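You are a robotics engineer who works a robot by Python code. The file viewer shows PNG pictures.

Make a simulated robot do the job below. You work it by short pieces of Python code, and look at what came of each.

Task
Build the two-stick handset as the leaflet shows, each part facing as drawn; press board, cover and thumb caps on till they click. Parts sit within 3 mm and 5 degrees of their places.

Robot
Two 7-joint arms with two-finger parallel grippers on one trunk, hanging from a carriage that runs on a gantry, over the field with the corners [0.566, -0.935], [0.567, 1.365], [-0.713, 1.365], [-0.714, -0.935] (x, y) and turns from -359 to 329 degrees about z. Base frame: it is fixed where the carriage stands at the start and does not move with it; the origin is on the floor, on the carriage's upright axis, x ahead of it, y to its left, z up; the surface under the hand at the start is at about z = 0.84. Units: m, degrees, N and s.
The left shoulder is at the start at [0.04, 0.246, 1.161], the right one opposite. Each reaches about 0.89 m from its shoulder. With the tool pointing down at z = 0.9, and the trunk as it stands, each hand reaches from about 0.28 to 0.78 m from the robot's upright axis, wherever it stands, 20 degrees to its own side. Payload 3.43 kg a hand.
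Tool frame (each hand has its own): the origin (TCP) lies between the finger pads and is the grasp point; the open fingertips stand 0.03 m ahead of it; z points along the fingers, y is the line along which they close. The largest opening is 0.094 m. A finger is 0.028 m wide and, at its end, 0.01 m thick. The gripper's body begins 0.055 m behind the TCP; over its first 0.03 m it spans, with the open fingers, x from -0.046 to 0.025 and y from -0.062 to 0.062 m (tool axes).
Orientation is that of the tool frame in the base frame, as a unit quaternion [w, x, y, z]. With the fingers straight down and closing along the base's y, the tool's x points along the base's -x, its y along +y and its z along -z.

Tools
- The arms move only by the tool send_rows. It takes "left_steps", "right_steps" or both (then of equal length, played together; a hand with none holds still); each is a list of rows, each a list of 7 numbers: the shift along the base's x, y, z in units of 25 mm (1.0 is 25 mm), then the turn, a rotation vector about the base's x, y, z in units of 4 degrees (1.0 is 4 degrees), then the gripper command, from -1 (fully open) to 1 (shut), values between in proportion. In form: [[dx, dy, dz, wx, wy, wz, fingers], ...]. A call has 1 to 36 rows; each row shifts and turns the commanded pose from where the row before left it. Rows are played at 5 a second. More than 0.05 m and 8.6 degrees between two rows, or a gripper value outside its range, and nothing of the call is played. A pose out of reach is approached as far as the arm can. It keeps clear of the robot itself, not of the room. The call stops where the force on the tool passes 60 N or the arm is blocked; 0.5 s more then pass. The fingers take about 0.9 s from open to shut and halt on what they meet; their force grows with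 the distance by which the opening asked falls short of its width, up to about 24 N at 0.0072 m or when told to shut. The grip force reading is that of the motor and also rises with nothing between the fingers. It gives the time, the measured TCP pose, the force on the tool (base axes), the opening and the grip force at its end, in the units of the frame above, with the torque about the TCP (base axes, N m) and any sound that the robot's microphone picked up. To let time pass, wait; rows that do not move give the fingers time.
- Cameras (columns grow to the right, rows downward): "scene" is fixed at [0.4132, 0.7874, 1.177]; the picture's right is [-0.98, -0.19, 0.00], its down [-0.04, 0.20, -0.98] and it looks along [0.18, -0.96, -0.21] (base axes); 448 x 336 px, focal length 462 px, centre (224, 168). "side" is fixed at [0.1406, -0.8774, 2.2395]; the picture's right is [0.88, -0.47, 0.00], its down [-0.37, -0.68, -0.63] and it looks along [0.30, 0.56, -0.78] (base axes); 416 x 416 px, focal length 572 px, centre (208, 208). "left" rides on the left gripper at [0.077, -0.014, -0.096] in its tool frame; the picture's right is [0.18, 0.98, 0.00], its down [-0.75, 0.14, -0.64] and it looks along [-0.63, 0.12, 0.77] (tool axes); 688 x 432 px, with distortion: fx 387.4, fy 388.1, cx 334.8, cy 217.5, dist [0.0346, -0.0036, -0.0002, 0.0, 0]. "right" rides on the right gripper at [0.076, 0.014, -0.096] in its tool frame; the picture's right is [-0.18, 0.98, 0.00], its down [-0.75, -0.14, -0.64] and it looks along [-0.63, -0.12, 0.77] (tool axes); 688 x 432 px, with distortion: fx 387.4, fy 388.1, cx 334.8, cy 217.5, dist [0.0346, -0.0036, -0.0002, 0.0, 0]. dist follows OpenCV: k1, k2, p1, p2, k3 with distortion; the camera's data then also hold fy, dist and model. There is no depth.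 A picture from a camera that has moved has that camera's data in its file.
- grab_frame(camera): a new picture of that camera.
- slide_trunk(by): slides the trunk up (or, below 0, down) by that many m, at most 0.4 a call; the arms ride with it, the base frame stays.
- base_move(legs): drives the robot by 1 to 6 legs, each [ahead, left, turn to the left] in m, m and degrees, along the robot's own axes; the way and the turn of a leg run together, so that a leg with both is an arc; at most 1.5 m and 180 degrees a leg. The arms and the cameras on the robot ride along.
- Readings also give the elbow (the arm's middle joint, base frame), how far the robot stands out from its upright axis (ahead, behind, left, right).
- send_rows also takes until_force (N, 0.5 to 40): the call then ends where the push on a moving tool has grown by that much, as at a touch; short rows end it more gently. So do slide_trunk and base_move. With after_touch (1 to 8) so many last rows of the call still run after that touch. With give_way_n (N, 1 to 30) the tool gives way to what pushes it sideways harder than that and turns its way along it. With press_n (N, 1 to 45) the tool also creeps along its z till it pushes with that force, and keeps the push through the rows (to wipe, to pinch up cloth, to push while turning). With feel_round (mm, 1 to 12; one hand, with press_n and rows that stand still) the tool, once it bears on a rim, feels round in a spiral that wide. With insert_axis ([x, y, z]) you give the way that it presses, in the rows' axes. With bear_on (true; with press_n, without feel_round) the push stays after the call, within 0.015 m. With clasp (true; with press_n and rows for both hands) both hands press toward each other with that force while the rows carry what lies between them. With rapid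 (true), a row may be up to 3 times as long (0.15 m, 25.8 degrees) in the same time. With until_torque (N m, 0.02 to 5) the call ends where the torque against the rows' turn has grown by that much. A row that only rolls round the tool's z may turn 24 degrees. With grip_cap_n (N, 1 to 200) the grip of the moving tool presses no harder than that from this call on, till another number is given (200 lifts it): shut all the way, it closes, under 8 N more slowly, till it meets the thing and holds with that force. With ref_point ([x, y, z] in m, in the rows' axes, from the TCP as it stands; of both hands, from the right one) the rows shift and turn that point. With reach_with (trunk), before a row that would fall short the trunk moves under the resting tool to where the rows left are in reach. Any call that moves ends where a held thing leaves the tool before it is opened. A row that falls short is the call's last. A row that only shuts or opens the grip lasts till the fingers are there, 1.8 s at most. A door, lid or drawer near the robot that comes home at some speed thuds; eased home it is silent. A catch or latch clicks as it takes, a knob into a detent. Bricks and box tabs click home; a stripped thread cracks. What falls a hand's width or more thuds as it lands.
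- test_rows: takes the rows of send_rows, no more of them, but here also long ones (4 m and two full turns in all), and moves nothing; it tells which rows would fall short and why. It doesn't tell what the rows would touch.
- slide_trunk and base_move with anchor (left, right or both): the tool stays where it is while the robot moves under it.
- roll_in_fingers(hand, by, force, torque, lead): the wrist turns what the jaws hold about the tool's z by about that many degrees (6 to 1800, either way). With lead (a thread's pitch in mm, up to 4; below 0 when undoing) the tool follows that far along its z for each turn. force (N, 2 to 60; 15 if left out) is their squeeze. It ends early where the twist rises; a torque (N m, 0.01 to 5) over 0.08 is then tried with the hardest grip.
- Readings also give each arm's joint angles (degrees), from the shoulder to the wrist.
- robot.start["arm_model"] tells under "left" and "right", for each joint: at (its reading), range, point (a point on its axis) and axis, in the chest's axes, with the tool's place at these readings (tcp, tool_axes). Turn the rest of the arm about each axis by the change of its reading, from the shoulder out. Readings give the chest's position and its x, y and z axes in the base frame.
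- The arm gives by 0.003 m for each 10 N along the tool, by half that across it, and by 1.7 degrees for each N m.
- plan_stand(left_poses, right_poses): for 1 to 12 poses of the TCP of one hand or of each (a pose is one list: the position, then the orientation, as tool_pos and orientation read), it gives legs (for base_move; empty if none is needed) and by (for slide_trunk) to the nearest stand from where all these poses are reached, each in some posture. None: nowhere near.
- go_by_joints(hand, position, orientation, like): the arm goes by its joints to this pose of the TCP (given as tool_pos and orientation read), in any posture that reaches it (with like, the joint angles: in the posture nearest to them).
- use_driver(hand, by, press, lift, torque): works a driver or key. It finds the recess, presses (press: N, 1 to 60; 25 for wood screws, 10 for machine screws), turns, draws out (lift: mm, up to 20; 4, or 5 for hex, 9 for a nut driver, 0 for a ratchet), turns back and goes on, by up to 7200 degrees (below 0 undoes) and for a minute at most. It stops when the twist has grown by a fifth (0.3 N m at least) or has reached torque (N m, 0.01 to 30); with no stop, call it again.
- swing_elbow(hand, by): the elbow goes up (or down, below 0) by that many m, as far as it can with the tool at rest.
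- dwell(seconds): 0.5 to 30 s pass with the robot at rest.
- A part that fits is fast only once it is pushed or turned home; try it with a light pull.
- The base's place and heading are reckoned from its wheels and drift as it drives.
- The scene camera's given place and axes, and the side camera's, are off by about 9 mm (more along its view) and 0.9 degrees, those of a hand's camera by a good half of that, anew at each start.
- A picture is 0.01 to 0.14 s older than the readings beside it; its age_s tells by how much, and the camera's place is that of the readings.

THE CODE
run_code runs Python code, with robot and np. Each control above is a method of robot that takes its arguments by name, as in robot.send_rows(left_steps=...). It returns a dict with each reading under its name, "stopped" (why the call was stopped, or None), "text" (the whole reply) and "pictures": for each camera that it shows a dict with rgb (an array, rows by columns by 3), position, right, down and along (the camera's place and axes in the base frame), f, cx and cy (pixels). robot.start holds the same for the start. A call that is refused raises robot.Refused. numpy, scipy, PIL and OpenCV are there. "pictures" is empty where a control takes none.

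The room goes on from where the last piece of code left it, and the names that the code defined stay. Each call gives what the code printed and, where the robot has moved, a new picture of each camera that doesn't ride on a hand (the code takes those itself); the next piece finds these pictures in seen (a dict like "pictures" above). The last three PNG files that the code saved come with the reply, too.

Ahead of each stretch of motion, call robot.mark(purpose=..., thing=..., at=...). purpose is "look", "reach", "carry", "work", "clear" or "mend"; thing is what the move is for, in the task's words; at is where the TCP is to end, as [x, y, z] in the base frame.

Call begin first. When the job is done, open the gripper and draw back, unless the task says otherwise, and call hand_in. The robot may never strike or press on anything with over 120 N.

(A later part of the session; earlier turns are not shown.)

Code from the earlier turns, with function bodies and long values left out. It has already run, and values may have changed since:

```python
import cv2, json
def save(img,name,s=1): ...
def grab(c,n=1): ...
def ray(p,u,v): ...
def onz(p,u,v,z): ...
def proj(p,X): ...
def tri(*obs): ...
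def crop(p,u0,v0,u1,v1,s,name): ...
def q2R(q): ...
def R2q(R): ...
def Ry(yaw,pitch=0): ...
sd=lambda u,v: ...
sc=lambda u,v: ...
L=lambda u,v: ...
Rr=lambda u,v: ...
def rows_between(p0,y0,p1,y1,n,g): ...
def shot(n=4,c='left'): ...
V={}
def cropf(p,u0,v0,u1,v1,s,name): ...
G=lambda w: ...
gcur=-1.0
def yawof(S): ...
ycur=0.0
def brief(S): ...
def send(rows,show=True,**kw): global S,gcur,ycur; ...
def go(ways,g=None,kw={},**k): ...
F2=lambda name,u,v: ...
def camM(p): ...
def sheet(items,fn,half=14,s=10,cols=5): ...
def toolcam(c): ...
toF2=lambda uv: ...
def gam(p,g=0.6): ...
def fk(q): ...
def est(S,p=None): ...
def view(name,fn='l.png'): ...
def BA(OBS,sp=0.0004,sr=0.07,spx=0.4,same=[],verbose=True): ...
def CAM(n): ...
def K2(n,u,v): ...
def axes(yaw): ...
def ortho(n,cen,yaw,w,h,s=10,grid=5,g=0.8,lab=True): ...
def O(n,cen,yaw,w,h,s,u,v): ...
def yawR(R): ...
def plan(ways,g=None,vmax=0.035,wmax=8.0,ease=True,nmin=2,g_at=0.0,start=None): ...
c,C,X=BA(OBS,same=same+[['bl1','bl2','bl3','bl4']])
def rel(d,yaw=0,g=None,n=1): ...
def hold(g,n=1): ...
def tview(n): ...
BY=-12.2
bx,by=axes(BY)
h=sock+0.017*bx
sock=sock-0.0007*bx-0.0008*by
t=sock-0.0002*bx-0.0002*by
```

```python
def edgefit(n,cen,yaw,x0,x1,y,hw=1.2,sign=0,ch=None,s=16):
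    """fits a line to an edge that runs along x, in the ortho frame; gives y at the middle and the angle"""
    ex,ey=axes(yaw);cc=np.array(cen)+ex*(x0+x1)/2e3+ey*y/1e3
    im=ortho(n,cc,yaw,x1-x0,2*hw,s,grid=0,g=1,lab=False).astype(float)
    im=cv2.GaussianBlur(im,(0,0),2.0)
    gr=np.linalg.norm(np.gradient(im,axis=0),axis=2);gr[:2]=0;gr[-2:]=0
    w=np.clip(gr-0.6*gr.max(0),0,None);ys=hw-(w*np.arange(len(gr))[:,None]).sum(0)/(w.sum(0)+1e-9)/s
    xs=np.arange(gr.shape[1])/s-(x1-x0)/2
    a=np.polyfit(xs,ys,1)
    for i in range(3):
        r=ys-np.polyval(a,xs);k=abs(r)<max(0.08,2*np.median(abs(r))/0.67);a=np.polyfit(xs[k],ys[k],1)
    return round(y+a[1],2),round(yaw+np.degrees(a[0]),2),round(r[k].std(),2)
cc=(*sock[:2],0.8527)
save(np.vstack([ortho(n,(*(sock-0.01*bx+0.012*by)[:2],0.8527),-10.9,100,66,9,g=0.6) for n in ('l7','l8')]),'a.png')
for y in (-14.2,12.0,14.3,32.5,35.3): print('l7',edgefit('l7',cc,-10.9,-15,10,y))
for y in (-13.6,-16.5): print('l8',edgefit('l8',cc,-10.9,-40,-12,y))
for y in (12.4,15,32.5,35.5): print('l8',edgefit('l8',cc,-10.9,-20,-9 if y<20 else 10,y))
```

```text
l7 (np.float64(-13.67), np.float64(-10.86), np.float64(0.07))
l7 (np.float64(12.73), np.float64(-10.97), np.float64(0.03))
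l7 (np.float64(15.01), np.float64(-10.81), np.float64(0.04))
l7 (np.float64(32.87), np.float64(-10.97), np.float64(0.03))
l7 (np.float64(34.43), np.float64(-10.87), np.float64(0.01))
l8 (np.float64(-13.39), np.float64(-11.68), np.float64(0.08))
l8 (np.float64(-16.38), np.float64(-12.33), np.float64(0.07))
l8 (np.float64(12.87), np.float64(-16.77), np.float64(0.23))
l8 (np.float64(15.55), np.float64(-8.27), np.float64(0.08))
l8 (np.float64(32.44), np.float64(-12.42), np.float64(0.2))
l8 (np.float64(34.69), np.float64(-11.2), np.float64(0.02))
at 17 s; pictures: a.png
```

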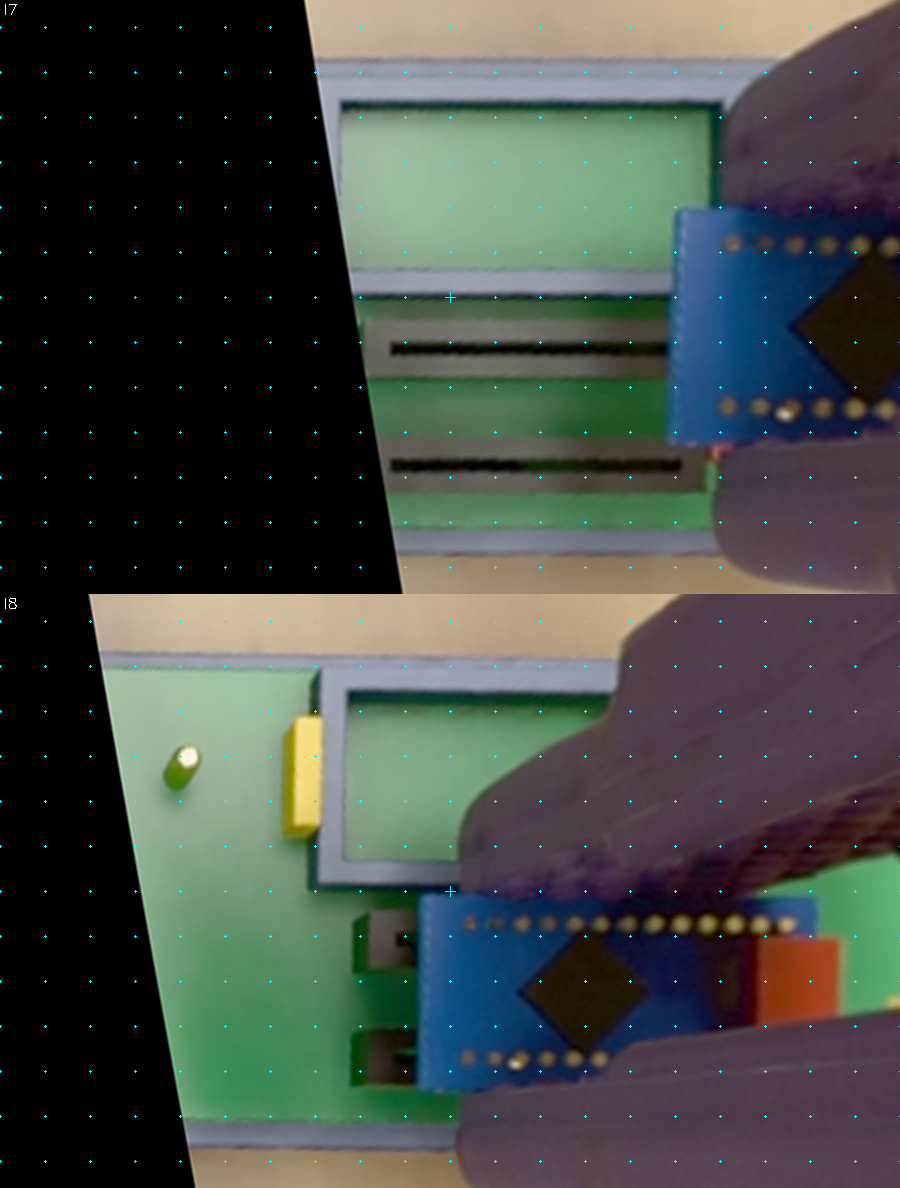

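```python
send(rel((0.0005,0.0008,-0.005),yaw=-0.3,n=2));view('l9',None)
def hortho(n,zw,cen=(0,0),w=56,h=30,s=16,g=0.5,grid=5):
    # plane at world height zw, in the hand frame
    return ortho(tview(n),(cen[0],cen[1],zw-V[n]['tp'][2]),0,w,h,s,g=g,grid=grid)
save(hortho('l9',0.8527,(-0.015,0.01),60,60,16),'b.png')
```

```text
t 17.4 pos [0.5716, 0.0356, 0.8908] yaw -11.14 tilt [0.04 0.46] F [-0.5, -0.4, 0.6] M [0.01, -0.03, 0.0] open 0.0179 gf 23.4 stop None
  q [111.0, 42.3, -118.2, 114.3, -71.7, 8.3, 147.9]
  >> left joints allow a turn about the tool's z of: [320.0, -20.0]
l9 est [0.5722 0.0358 0.8911] tilt [0.01 0.43]
at 17 s; pictures: scene, side, b.png
```

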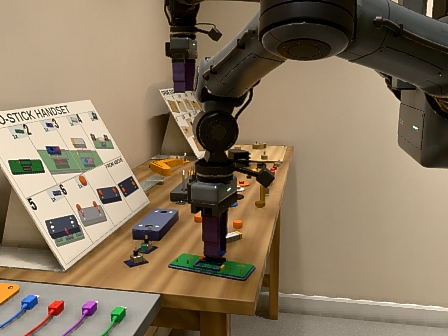

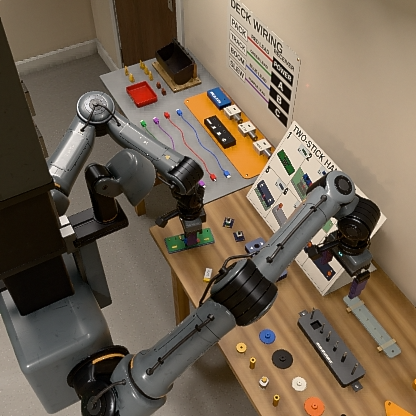

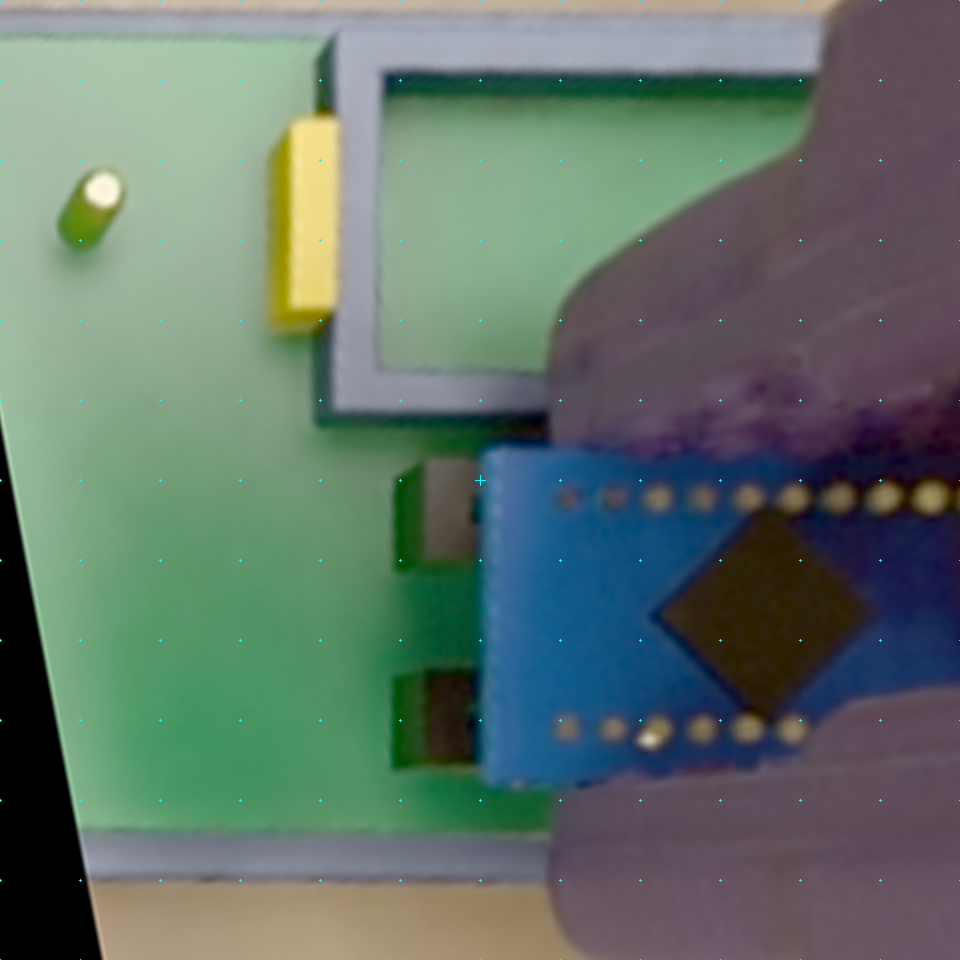

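```python
send(rel((0.0006,0.0011,-0.0012),yaw=-0.2,n=1));view('l10',None)
save(hortho('l10',0.8527,(-0.015,0.01),60,60,16),'b.png')
```

```text
t 17.9 pos [0.5736, 0.0367, 0.8892] yaw -11.14 tilt [0.04 0.46] F [0.8, 0.1, -0.2] M [0.03, 0.0, 0.03] open 0.0179 gf 24.0 stop None
  q [110.9, 42.4, -118.3, 114.1, -71.6, 8.2, 147.6]
  >> left joints allow a turn about the tool's z of: [320.0, -20.0]
l10 est [0.5734 0.037  0.8901] tilt [0.04 0.43]
at 18 s; pictures: scene, side, b.png
```

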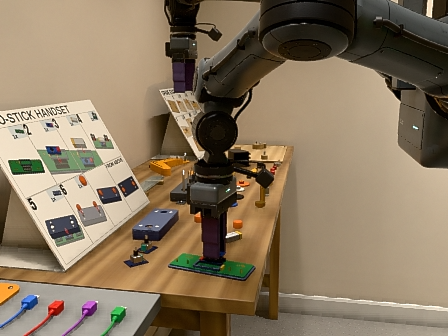

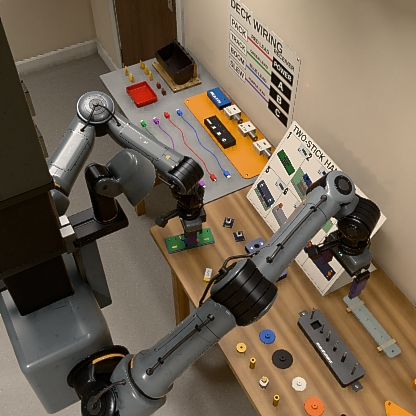

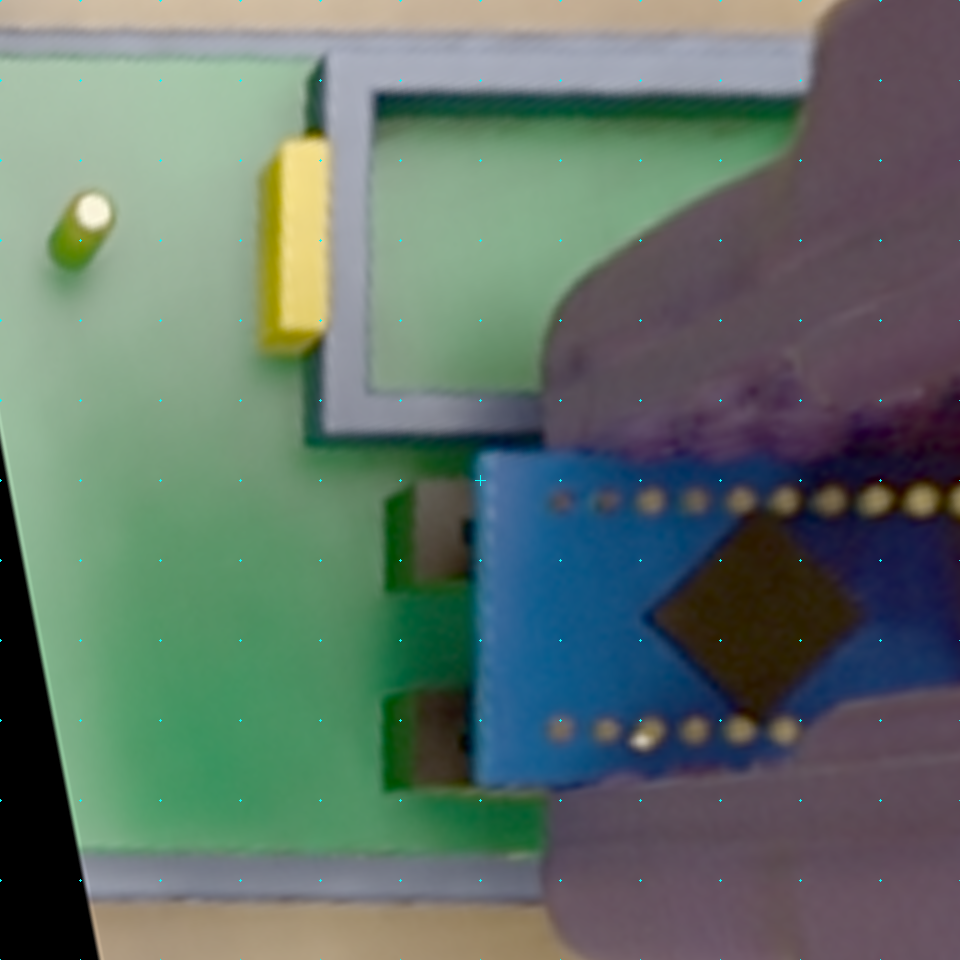

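```python
robot.mark(purpose='work',thing='blue board',at=[0.5734,0.037,0.883])
send(rel((0,0,-0.009),n=9),until_force=6);view('l11','a.png')
save(np.vstack([ortho(tview('l11'),(-0.01,0,-0.0266),0,60,30,16,g=0.6),hortho('l11',0.8527,(-0.015,0.0),60,30,16)]),'b.png')
```

```text
t 20.3 pos [0.5747, 0.0373, 0.884] yaw -11.14 tilt [0.04 0.46] F [0.0, -0.5, -0.3] M [0.01, 0.02, -0.01] open 0.0179 gf 24.1 stop stopped in row 9 (left hand): the force on the tool changed by as much as was asked; the commanded pose now lies on the row's line, as far along as the tool got
  q [110.0, 42.2, -118.4, 113.5, -71.2, 7.7, 147.3]
  >> left joints allow a turn about the tool's z of: [320.0, -20.0]
  >> heard: snap
  >> stopped in row 9 (left hand): the force on the tool changed by as much as was asked; the commanded pose now lies on the row's line, as far along as the tool got
l11 est [0.5744 0.037  0.8839] tilt [-0.01  0.41]
at 20 s; pictures: scene, side, a.png, b.png
```

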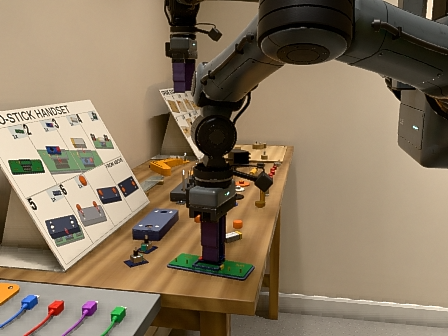

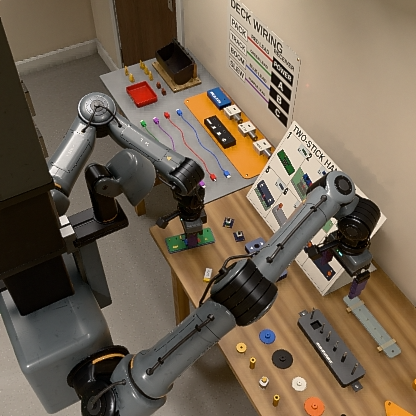

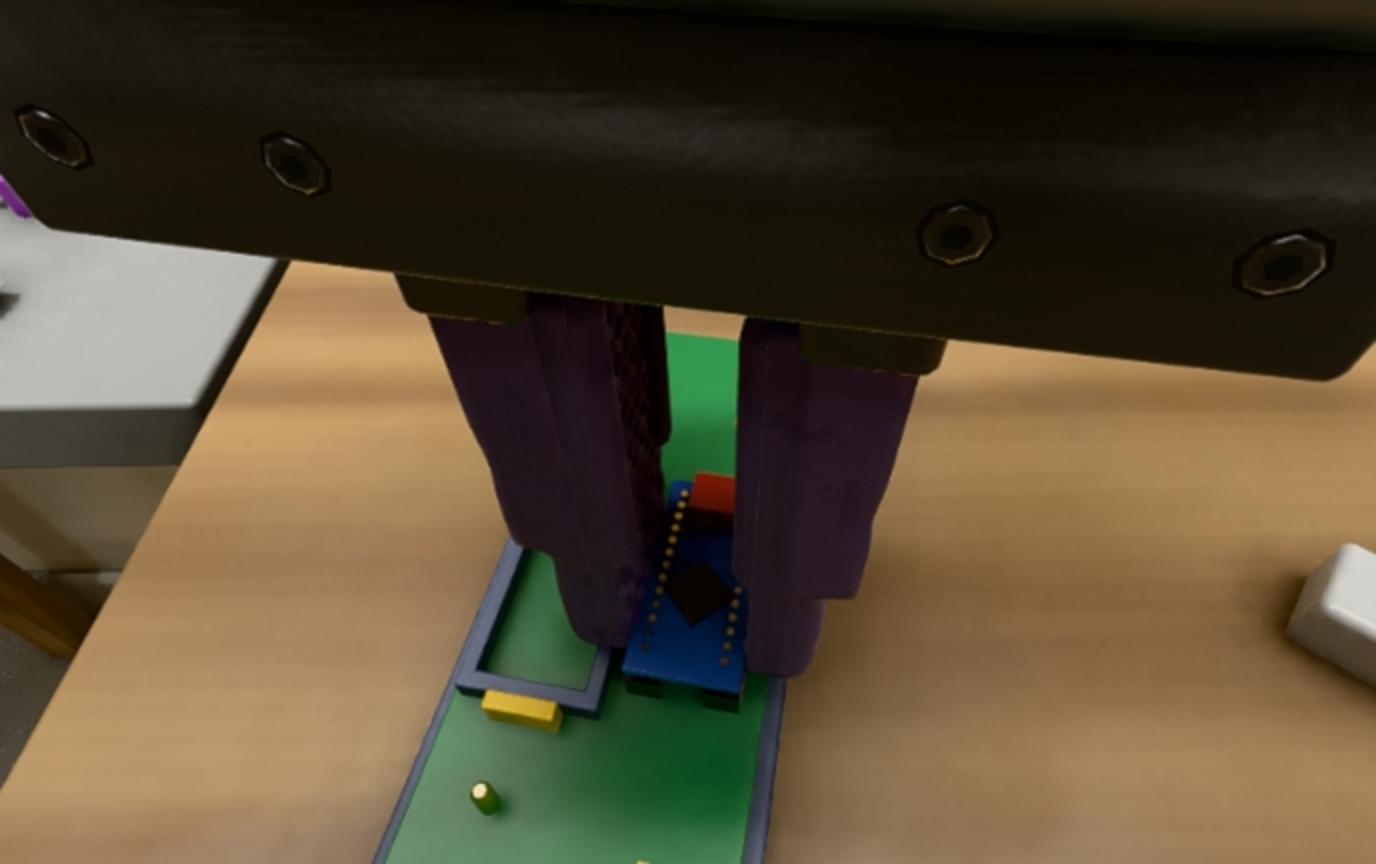

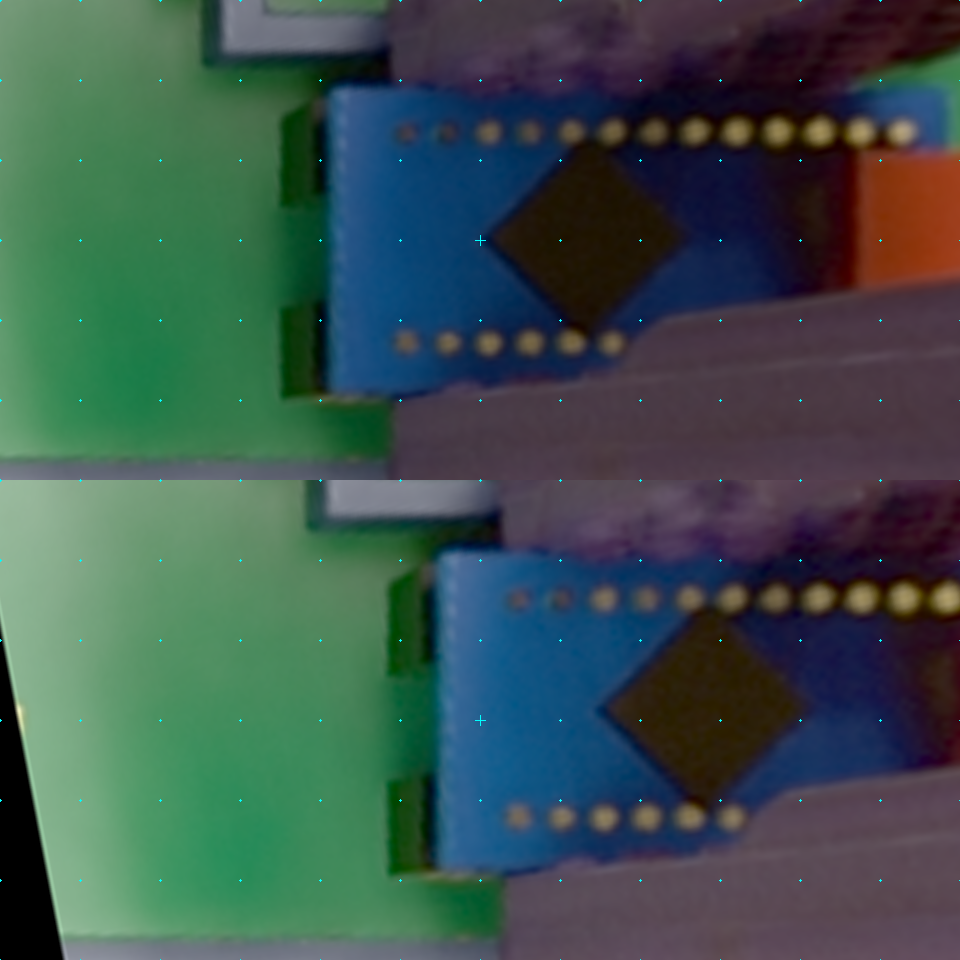

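```python
send(rel((0,0,-0.004),n=3)+hold(1.0,2),until_force=11);view('l12',None)
save(np.vstack([ortho(tview('l12'),(-0.01,0,-0.0266),0,60,30,16,g=0.6),hortho('l12',0.8527,(-0.015,0.0),60,30,16)]),'b.png')
save(np.hstack([ortho(n,(0.562,-0.092,0.850),50,64,40,8,g=0.9) for n in ('l3','l7')]),'a.png')
```

```text
t 21.5 pos [0.5748, 0.0369, 0.8839] yaw -11.14 tilt [0.04 0.46] F [-0.9, 2.2, 9.7] M [-0.03, 0.1, -0.04] open 0.0179 gf 24.3 stop None
  q [109.8, 42.1, -118.2, 113.5, -71.2, 7.6, 147.4]
  >> left joints allow a turn about the tool's z of: [320.0, -20.0]
l12 est [0.5744 0.0359 0.8836] tilt [0.01 0.39]
at 22 s; pictures: scene, side, b.png, a.png
```

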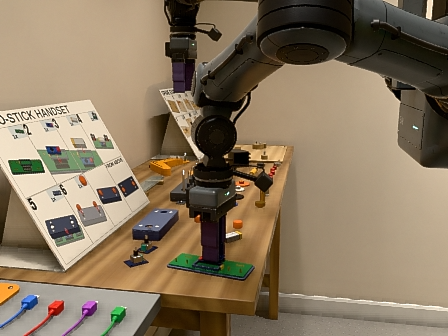

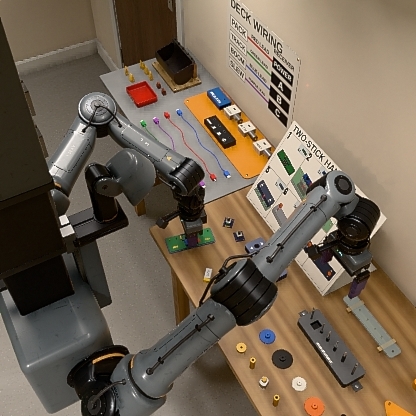

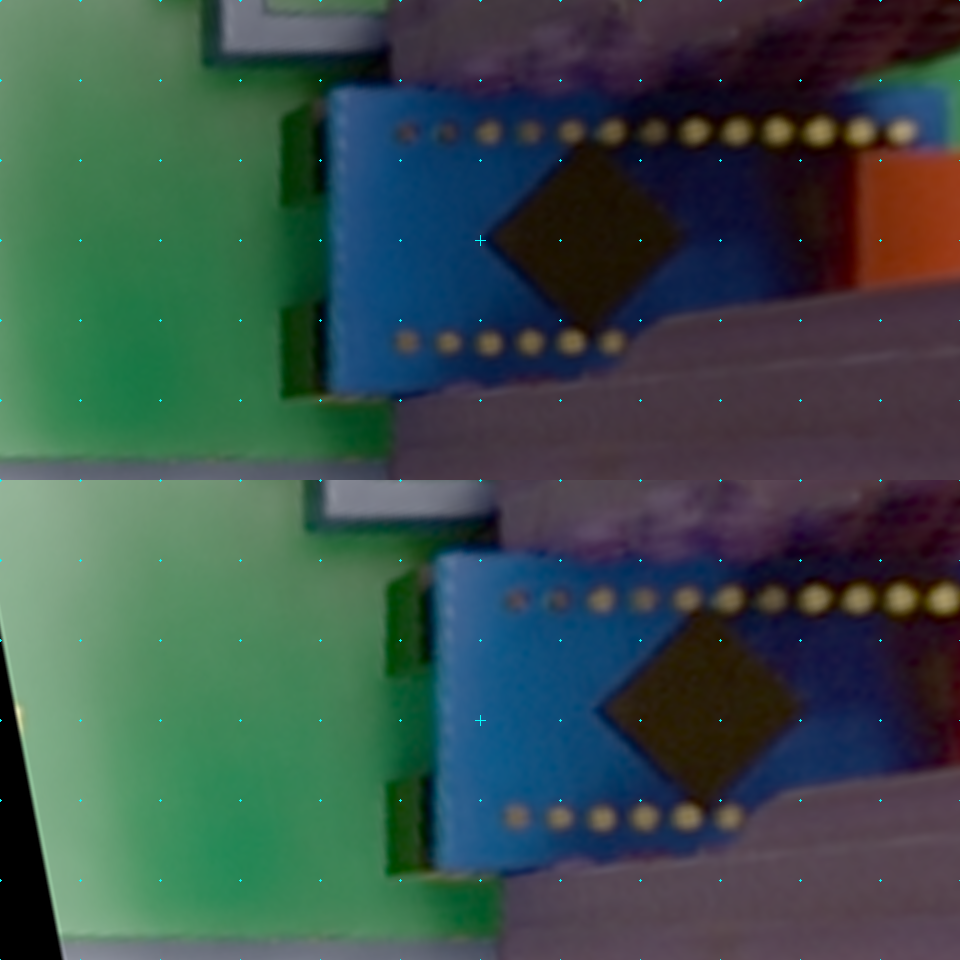

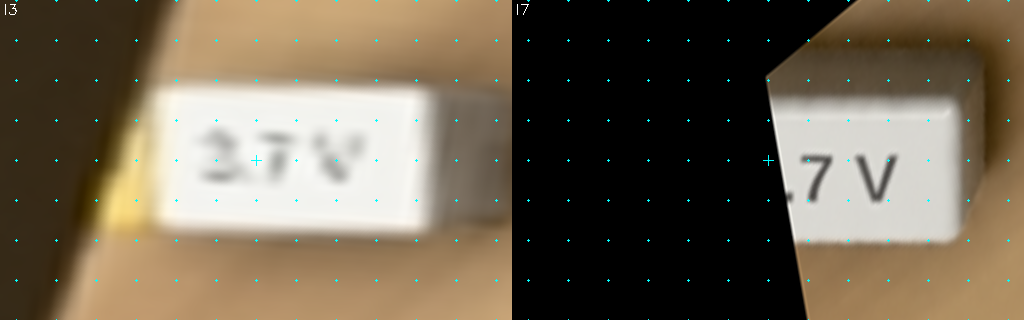

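```python
robot.mark(purpose='clear',thing='blue board',at=[0.574,0.036,0.92])
send(rel((0,0,0.0038),n=1)+hold(G(0.034),1),show=False)
bat=np.array([0.5635,-0.0905,0])
robot.mark(purpose='reach',thing='battery',at=[bat[0],bat[1],0.876])
go([((0.574,0.036,0.925),-17),((bat[0],bat[1],0.925),-125),((bat[0],bat[1],0.90),-131)]);view('m1','a.png')
save(hortho('m1',0.8515,(0,0),70,40,14,g=0.9),'b.png')
```

```text
t 26.1 pos [0.5626, -0.0907, 0.899] yaw -131.07 tilt [0.01 0.26] F [-0.7, 0.4, 0.0] M [-0.04, -0.01, 0.03] open 0.0336 gf 0.0 stop None
  q [115.0, 21.5, -120.2, 112.1, -62.9, 14.0, 46.1]
  >> left joints allow a turn about the tool's z of: [230.0, -130.0]
m1 est [ 0.5634 -0.0899  0.8996] tilt [0.07 0.24]
at 26 s; pictures: scene, side, a.png, b.png
```

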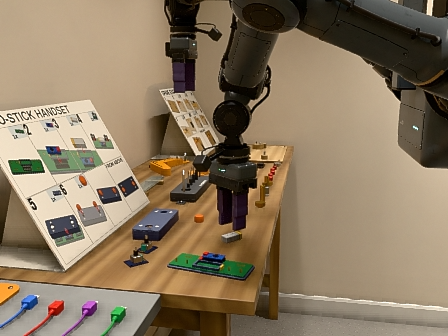

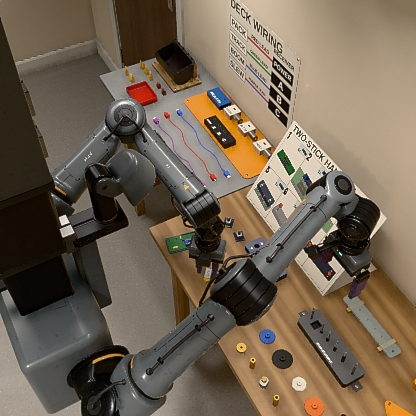

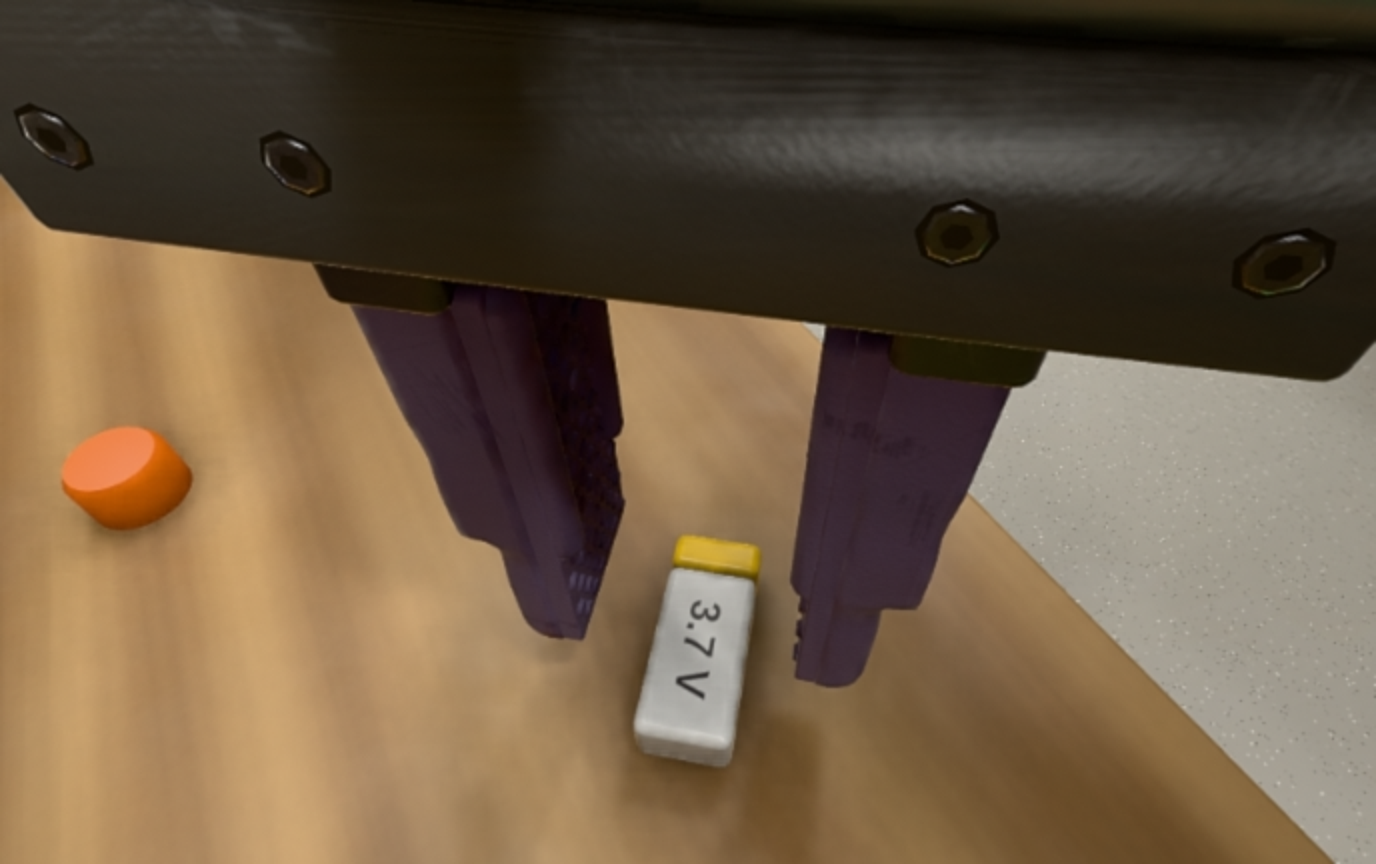

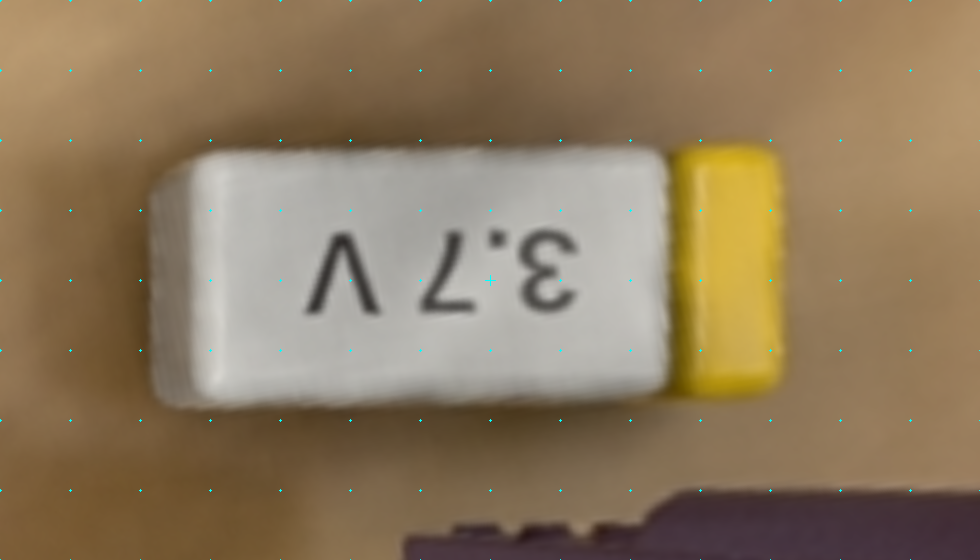

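```python
def h2w(n,x,y,zw):
    R=q2R(V[n]['tq']).as_matrix();return V[n]['tp']+R@np.array([-x/1e3,y/1e3,V[n]['tp'][2]-zw])
bat=h2w('m1',-0.1,0.4,0.8515);print(bat)
yw=-220.5;ex,ey=axes(yw);t=bat+0.003*ex
robot.mark(purpose='reach',thing='battery',at=[t[0],t[1],0.8765])
go([((t[0],t[1],0.892),yw),((t[0],t[1],0.8765),yw)],g=G(0.058),vmax=0.012);view('m2','a.png');print(t)
save(hortho('m2',0.8515,(0,0),50,70,12,g=0.9),'b.png')
```

```text
[ 0.5638 -0.0898  0.8515]
t 29.2 pos [0.5615, -0.087, 0.875] yaw -220.49 tilt [0.12 0.32] F [0.9, 1.2, -0.4] M [0.04, 0.02, 0.02] open 0.058 gf 0.1 stop None
  q [117.9, 17.9, -128.8, 112.8, -53.6, 13.7, -40.8]
  >> left joints allow a turn about the tool's z of: [140.0, -220.0]
m2 est [ 0.5611 -0.0872  0.8756] tilt [0.16 0.29]
[ 0.5615 -0.0879  0.8515]
at 29 s; pictures: scene, side, a.png, b.png
```

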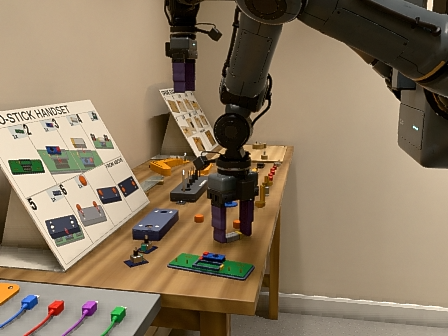

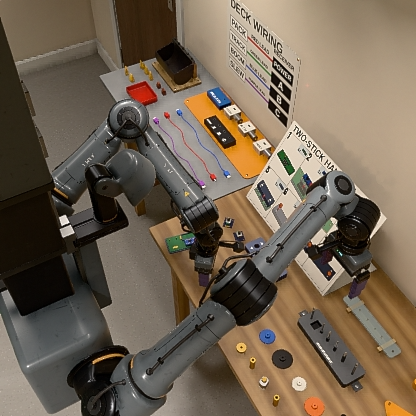

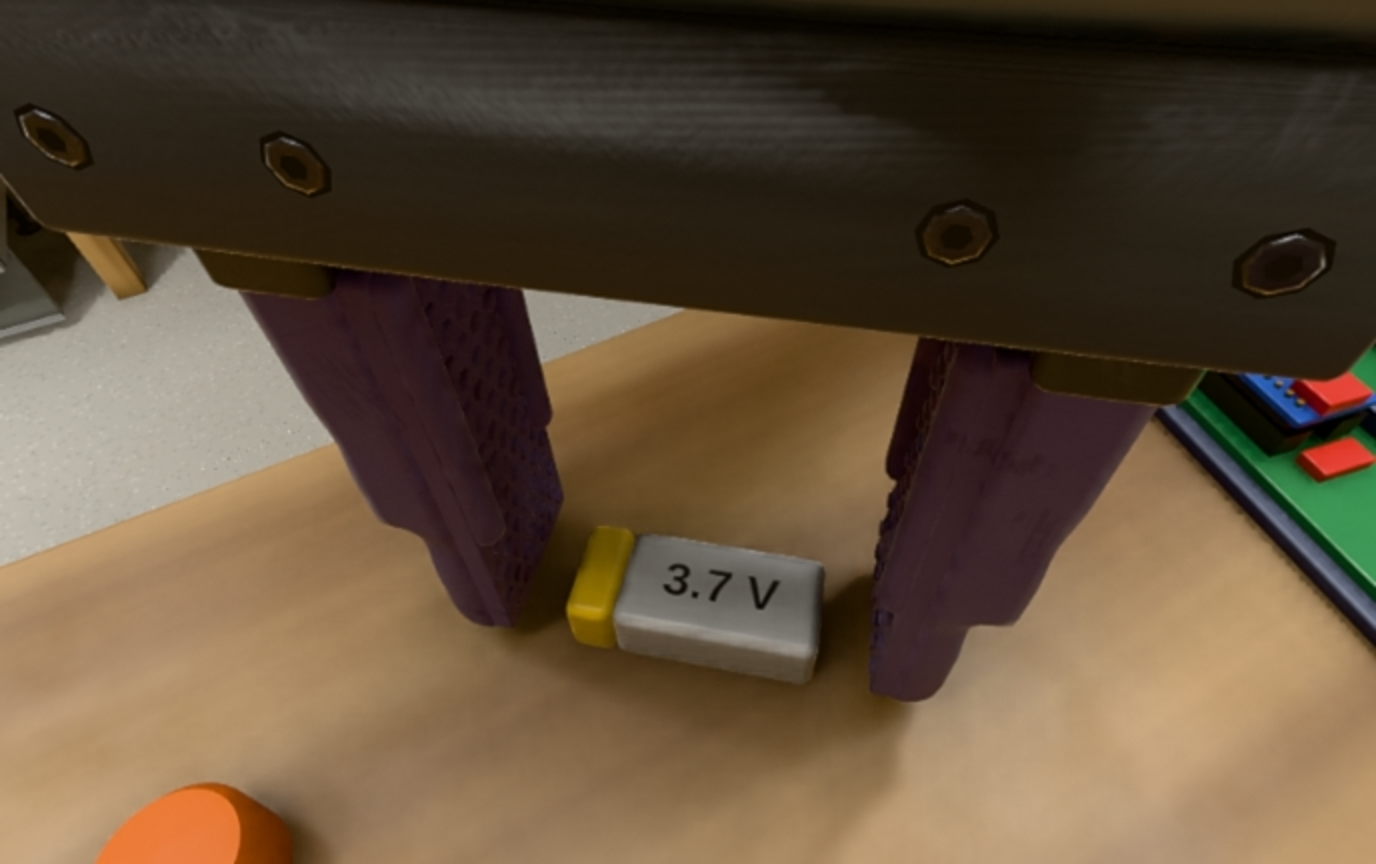

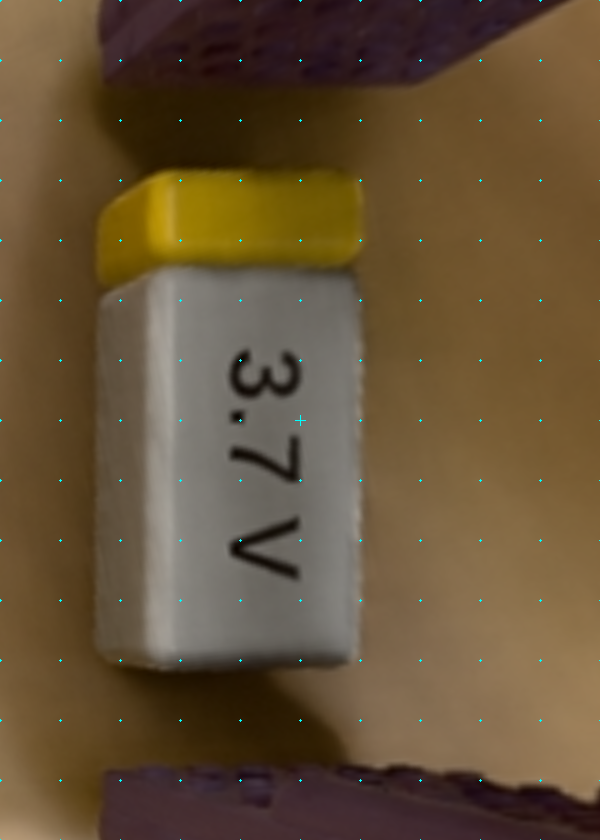

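```python
send(rel((0,0,0.0008),g=G(0.048))+hold(1.0,1));view('m3',None)
BY=-11.7;bx,by=axes(BY)
tray=np.array([0.5742,0.0368,0])+0.0238*by
yw=BY-270;t=tray+0.0036*by
robot.mark(purpose='carry',thing='battery',at=[t[0],t[1],0.8845])
go([((0.5612,-0.087,0.915),-226),((t[0],t[1],0.915),yw)]);view('m4','a.png');print(t)
save(np.hstack([ortho(tview('m4'),(0,0,0.8515-V['m3']['tp'][2]),0,40,70,12,g=0.8),hortho('m4',0.8515,(-0.01,0),60,70,12,g=0.7)]),'b.png')
```

```text
t 30.8 pos [0.5596, -0.0874, 0.8765] yaw -220.49 tilt [0.12 0.32] F [-0.2, -0.7, 0.3] M [-0.02, 0.0, 0.03] open 0.041 gf 23.8 stop None
  q [118.1, 17.9, -128.7, 112.8, -53.7, 13.8, -40.7]
  >> left joints allow a turn about the tool's z of: [140.0, -220.0]
m3 est [ 0.5613 -0.0874  0.8772] tilt [0.2  0.27]
t 33.2 pos [0.578, 0.065, 0.9168] yaw -281.70 tilt [-0.04  0.41] F [0.3, -0.2, -0.5] M [-0.03, 0.01, 0.01] open 0.041 gf 24.3 stop None
  q [120.4, 43.3, -126.9, 114.0, -68.1, 13.7, -125.9]
  >> left joints allow a turn about the tool's z of: [50.0, -300.0]
m4 est [0.5795 0.0647 0.9159] tilt [-0.08  0.45]
[0.5798 0.0636 0.    ]
at 33 s; pictures: scene, side, a.png, b.png
```

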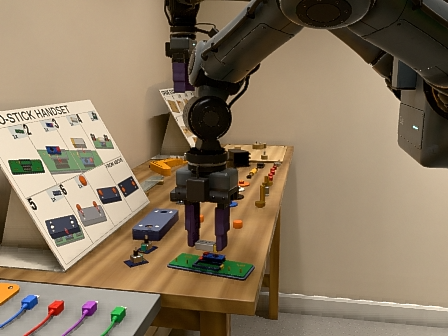

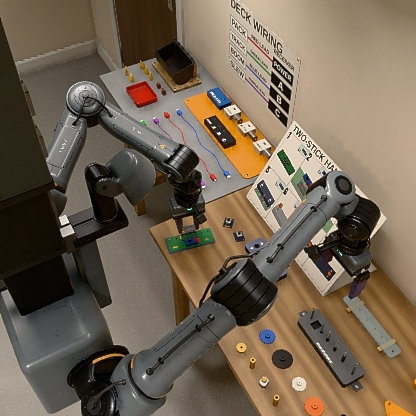

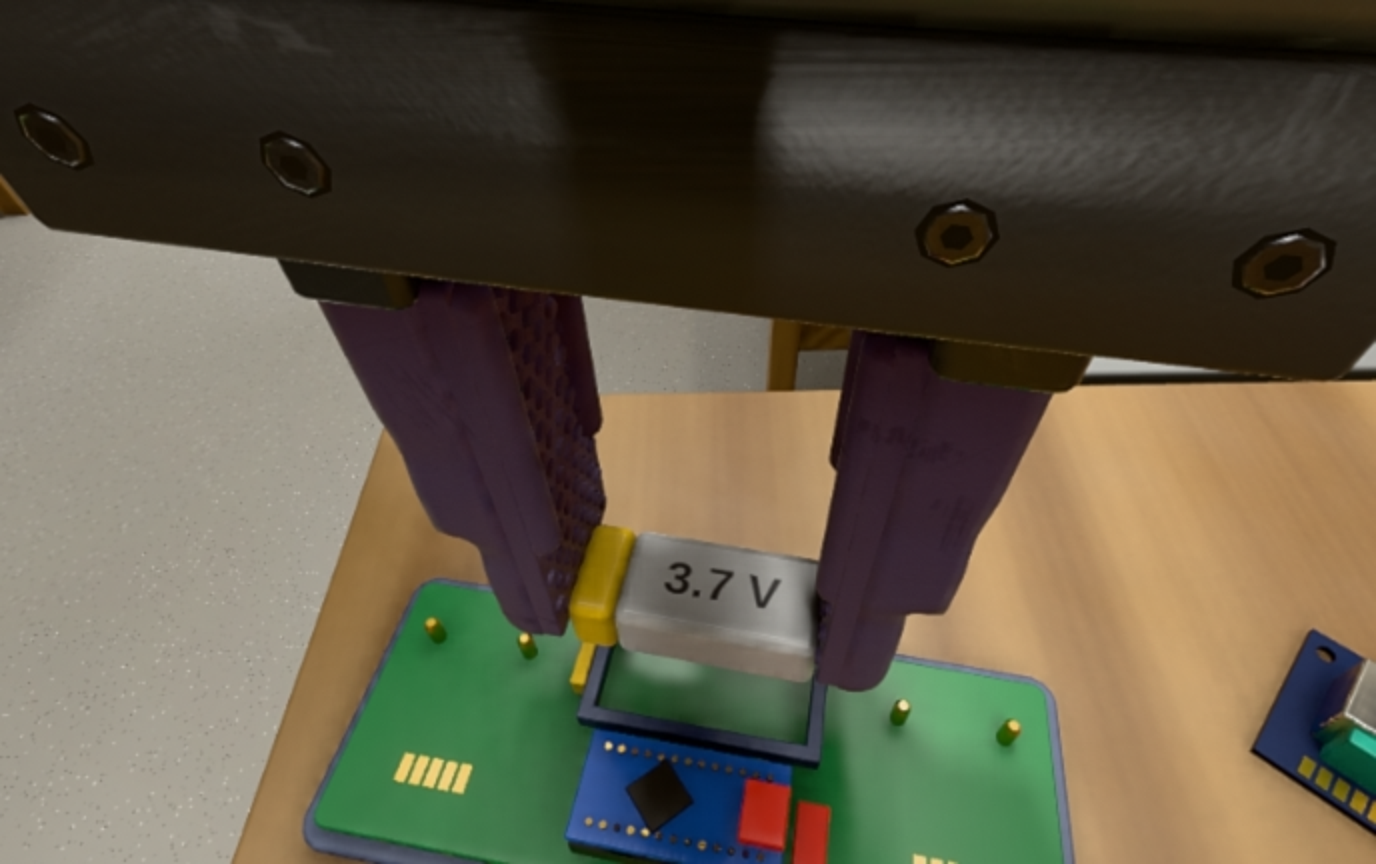

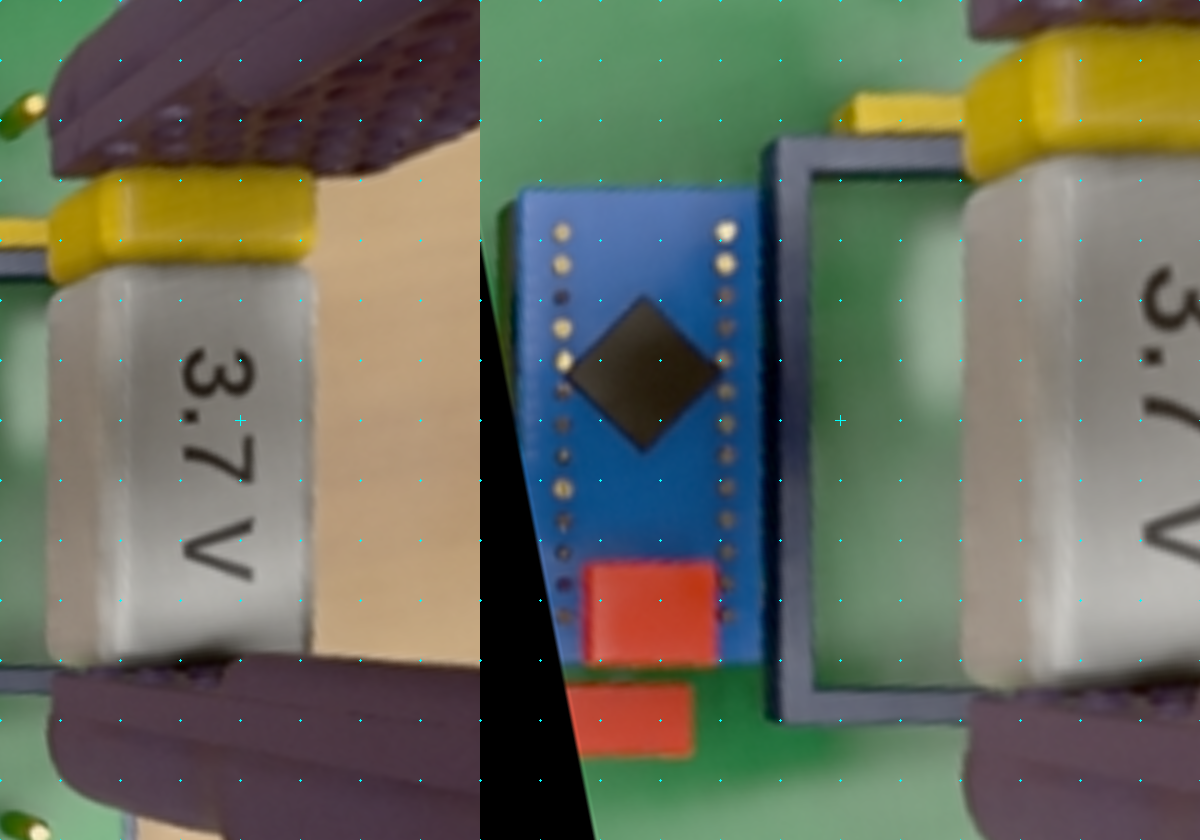

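```python
def hrel(dx,dy,dz,yaw=0,n=1,g=None):
    ex,ey=axes(ycur);d=(ex*dx+ey*dy+np.array([0,0,dz]))/1e3
    return rel(d,yaw,g,n)
send(hrel(0.2,-1.2,-16,n=2)+hrel(0,0,-8.5,n=2));view('m5','a.png')
save(hortho('m5',0.8515,(-0.01,0),60,70,14,g=0.6),'b.png')
```

```text
t 34.4 pos [0.5808, 0.064, 0.8887] yaw -281.45 tilt [ 0.16 -0.02] F [0.3, -0.1, -0.6] M [-0.04, 0.01, -0.02] open 0.041 gf 23.5 stop None
  q [117.0, 43.0, -127.6, 113.0, -65.6, 10.9, -126.2]
  >> left joints allow a turn about the tool's z of: [50.0, -300.0]
m5 est [0.5816 0.0633 0.8891] tilt [ 0.08 -0.02]
at 34 s; pictures: scene, side, a.png, b.png
```

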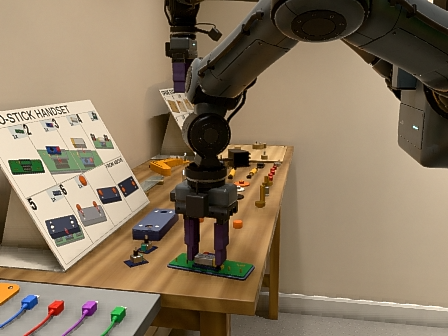

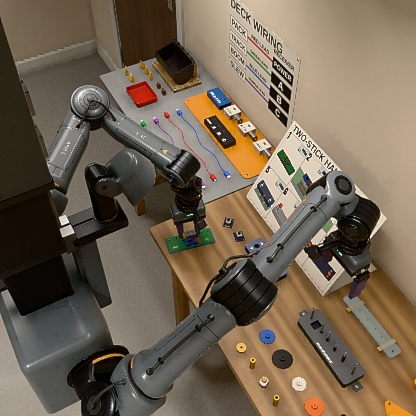

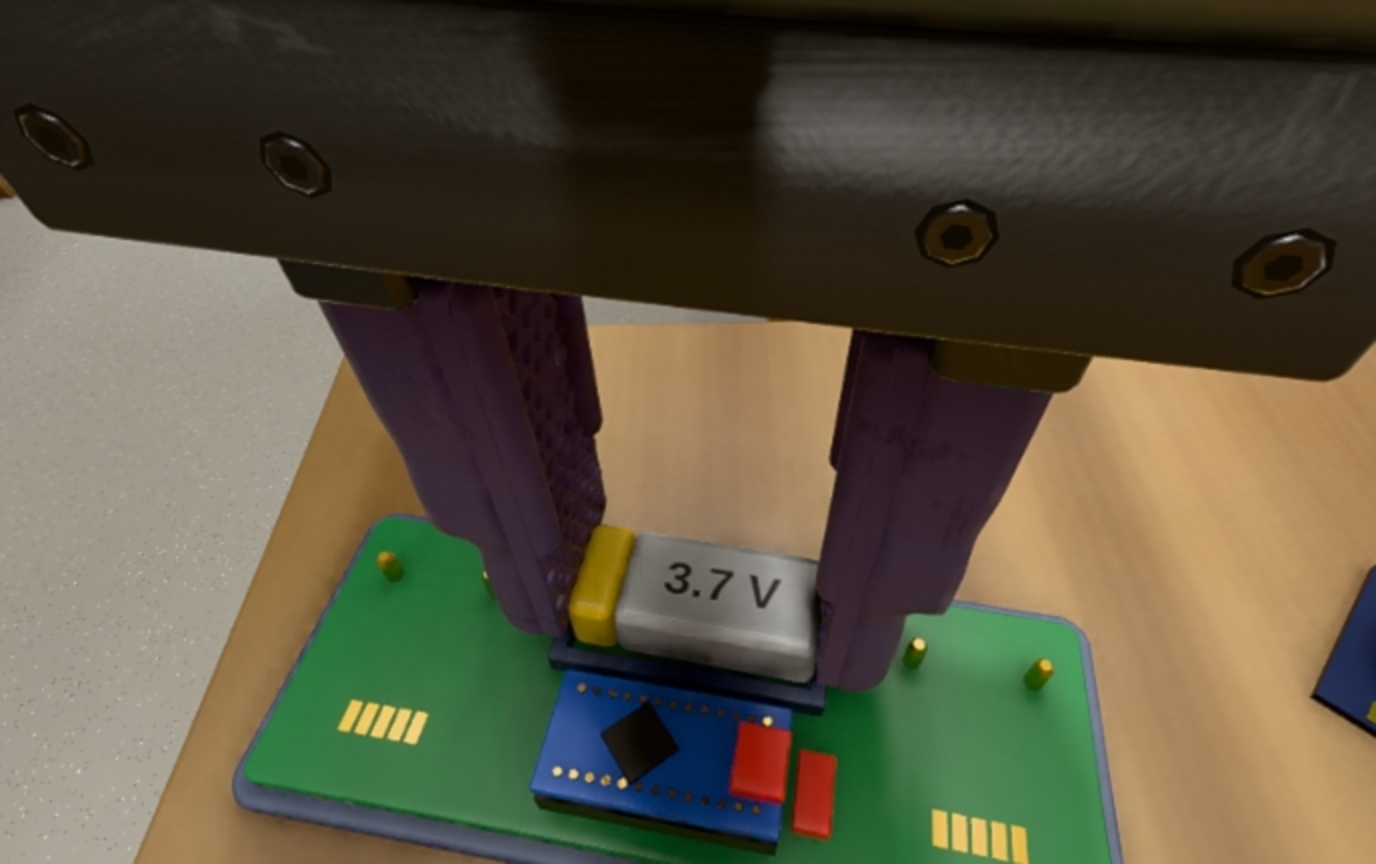

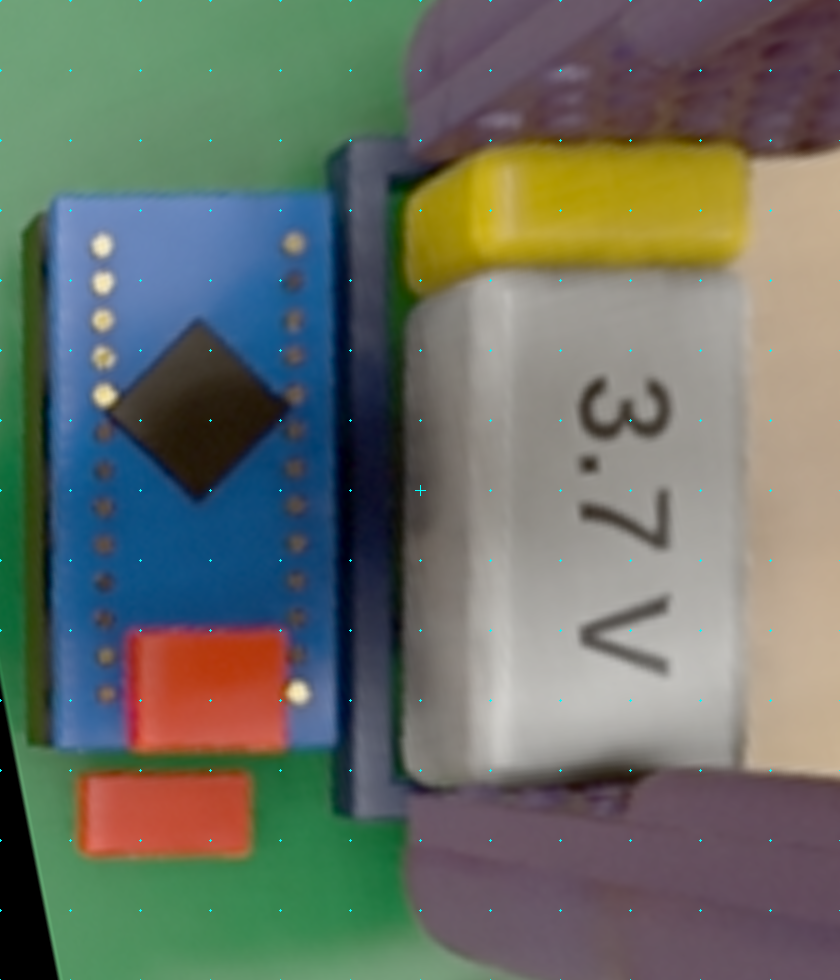

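```python
send(hrel(0.2,0.8,0,n=1)+hrel(0,0,-7,n=6),until_force=3.5);view('m6','a.png')
save(hortho('m6',0.8515,(-0.01,0),60,70,14,g=0.6),'b.png')
```

```text
t 35.9 pos [0.5797, 0.0627, 0.8838] yaw -281.45 tilt [ 0.23 -0.1 ] F [0.8, 0.8, 1.7] M [0.0, -0.05, -0.01] open 0.041 gf 23.6 stop None
  q [116.3, 43.0, -127.7, 113.1, -65.2, 10.1, -126.1]
  >> left joints allow a turn about the tool's z of: [50.0, -300.0]
m6 est [0.5806 0.0627 0.8836] tilt [ 0.14 -0.05]
at 36 s; pictures: scene, side, a.png, b.png
```

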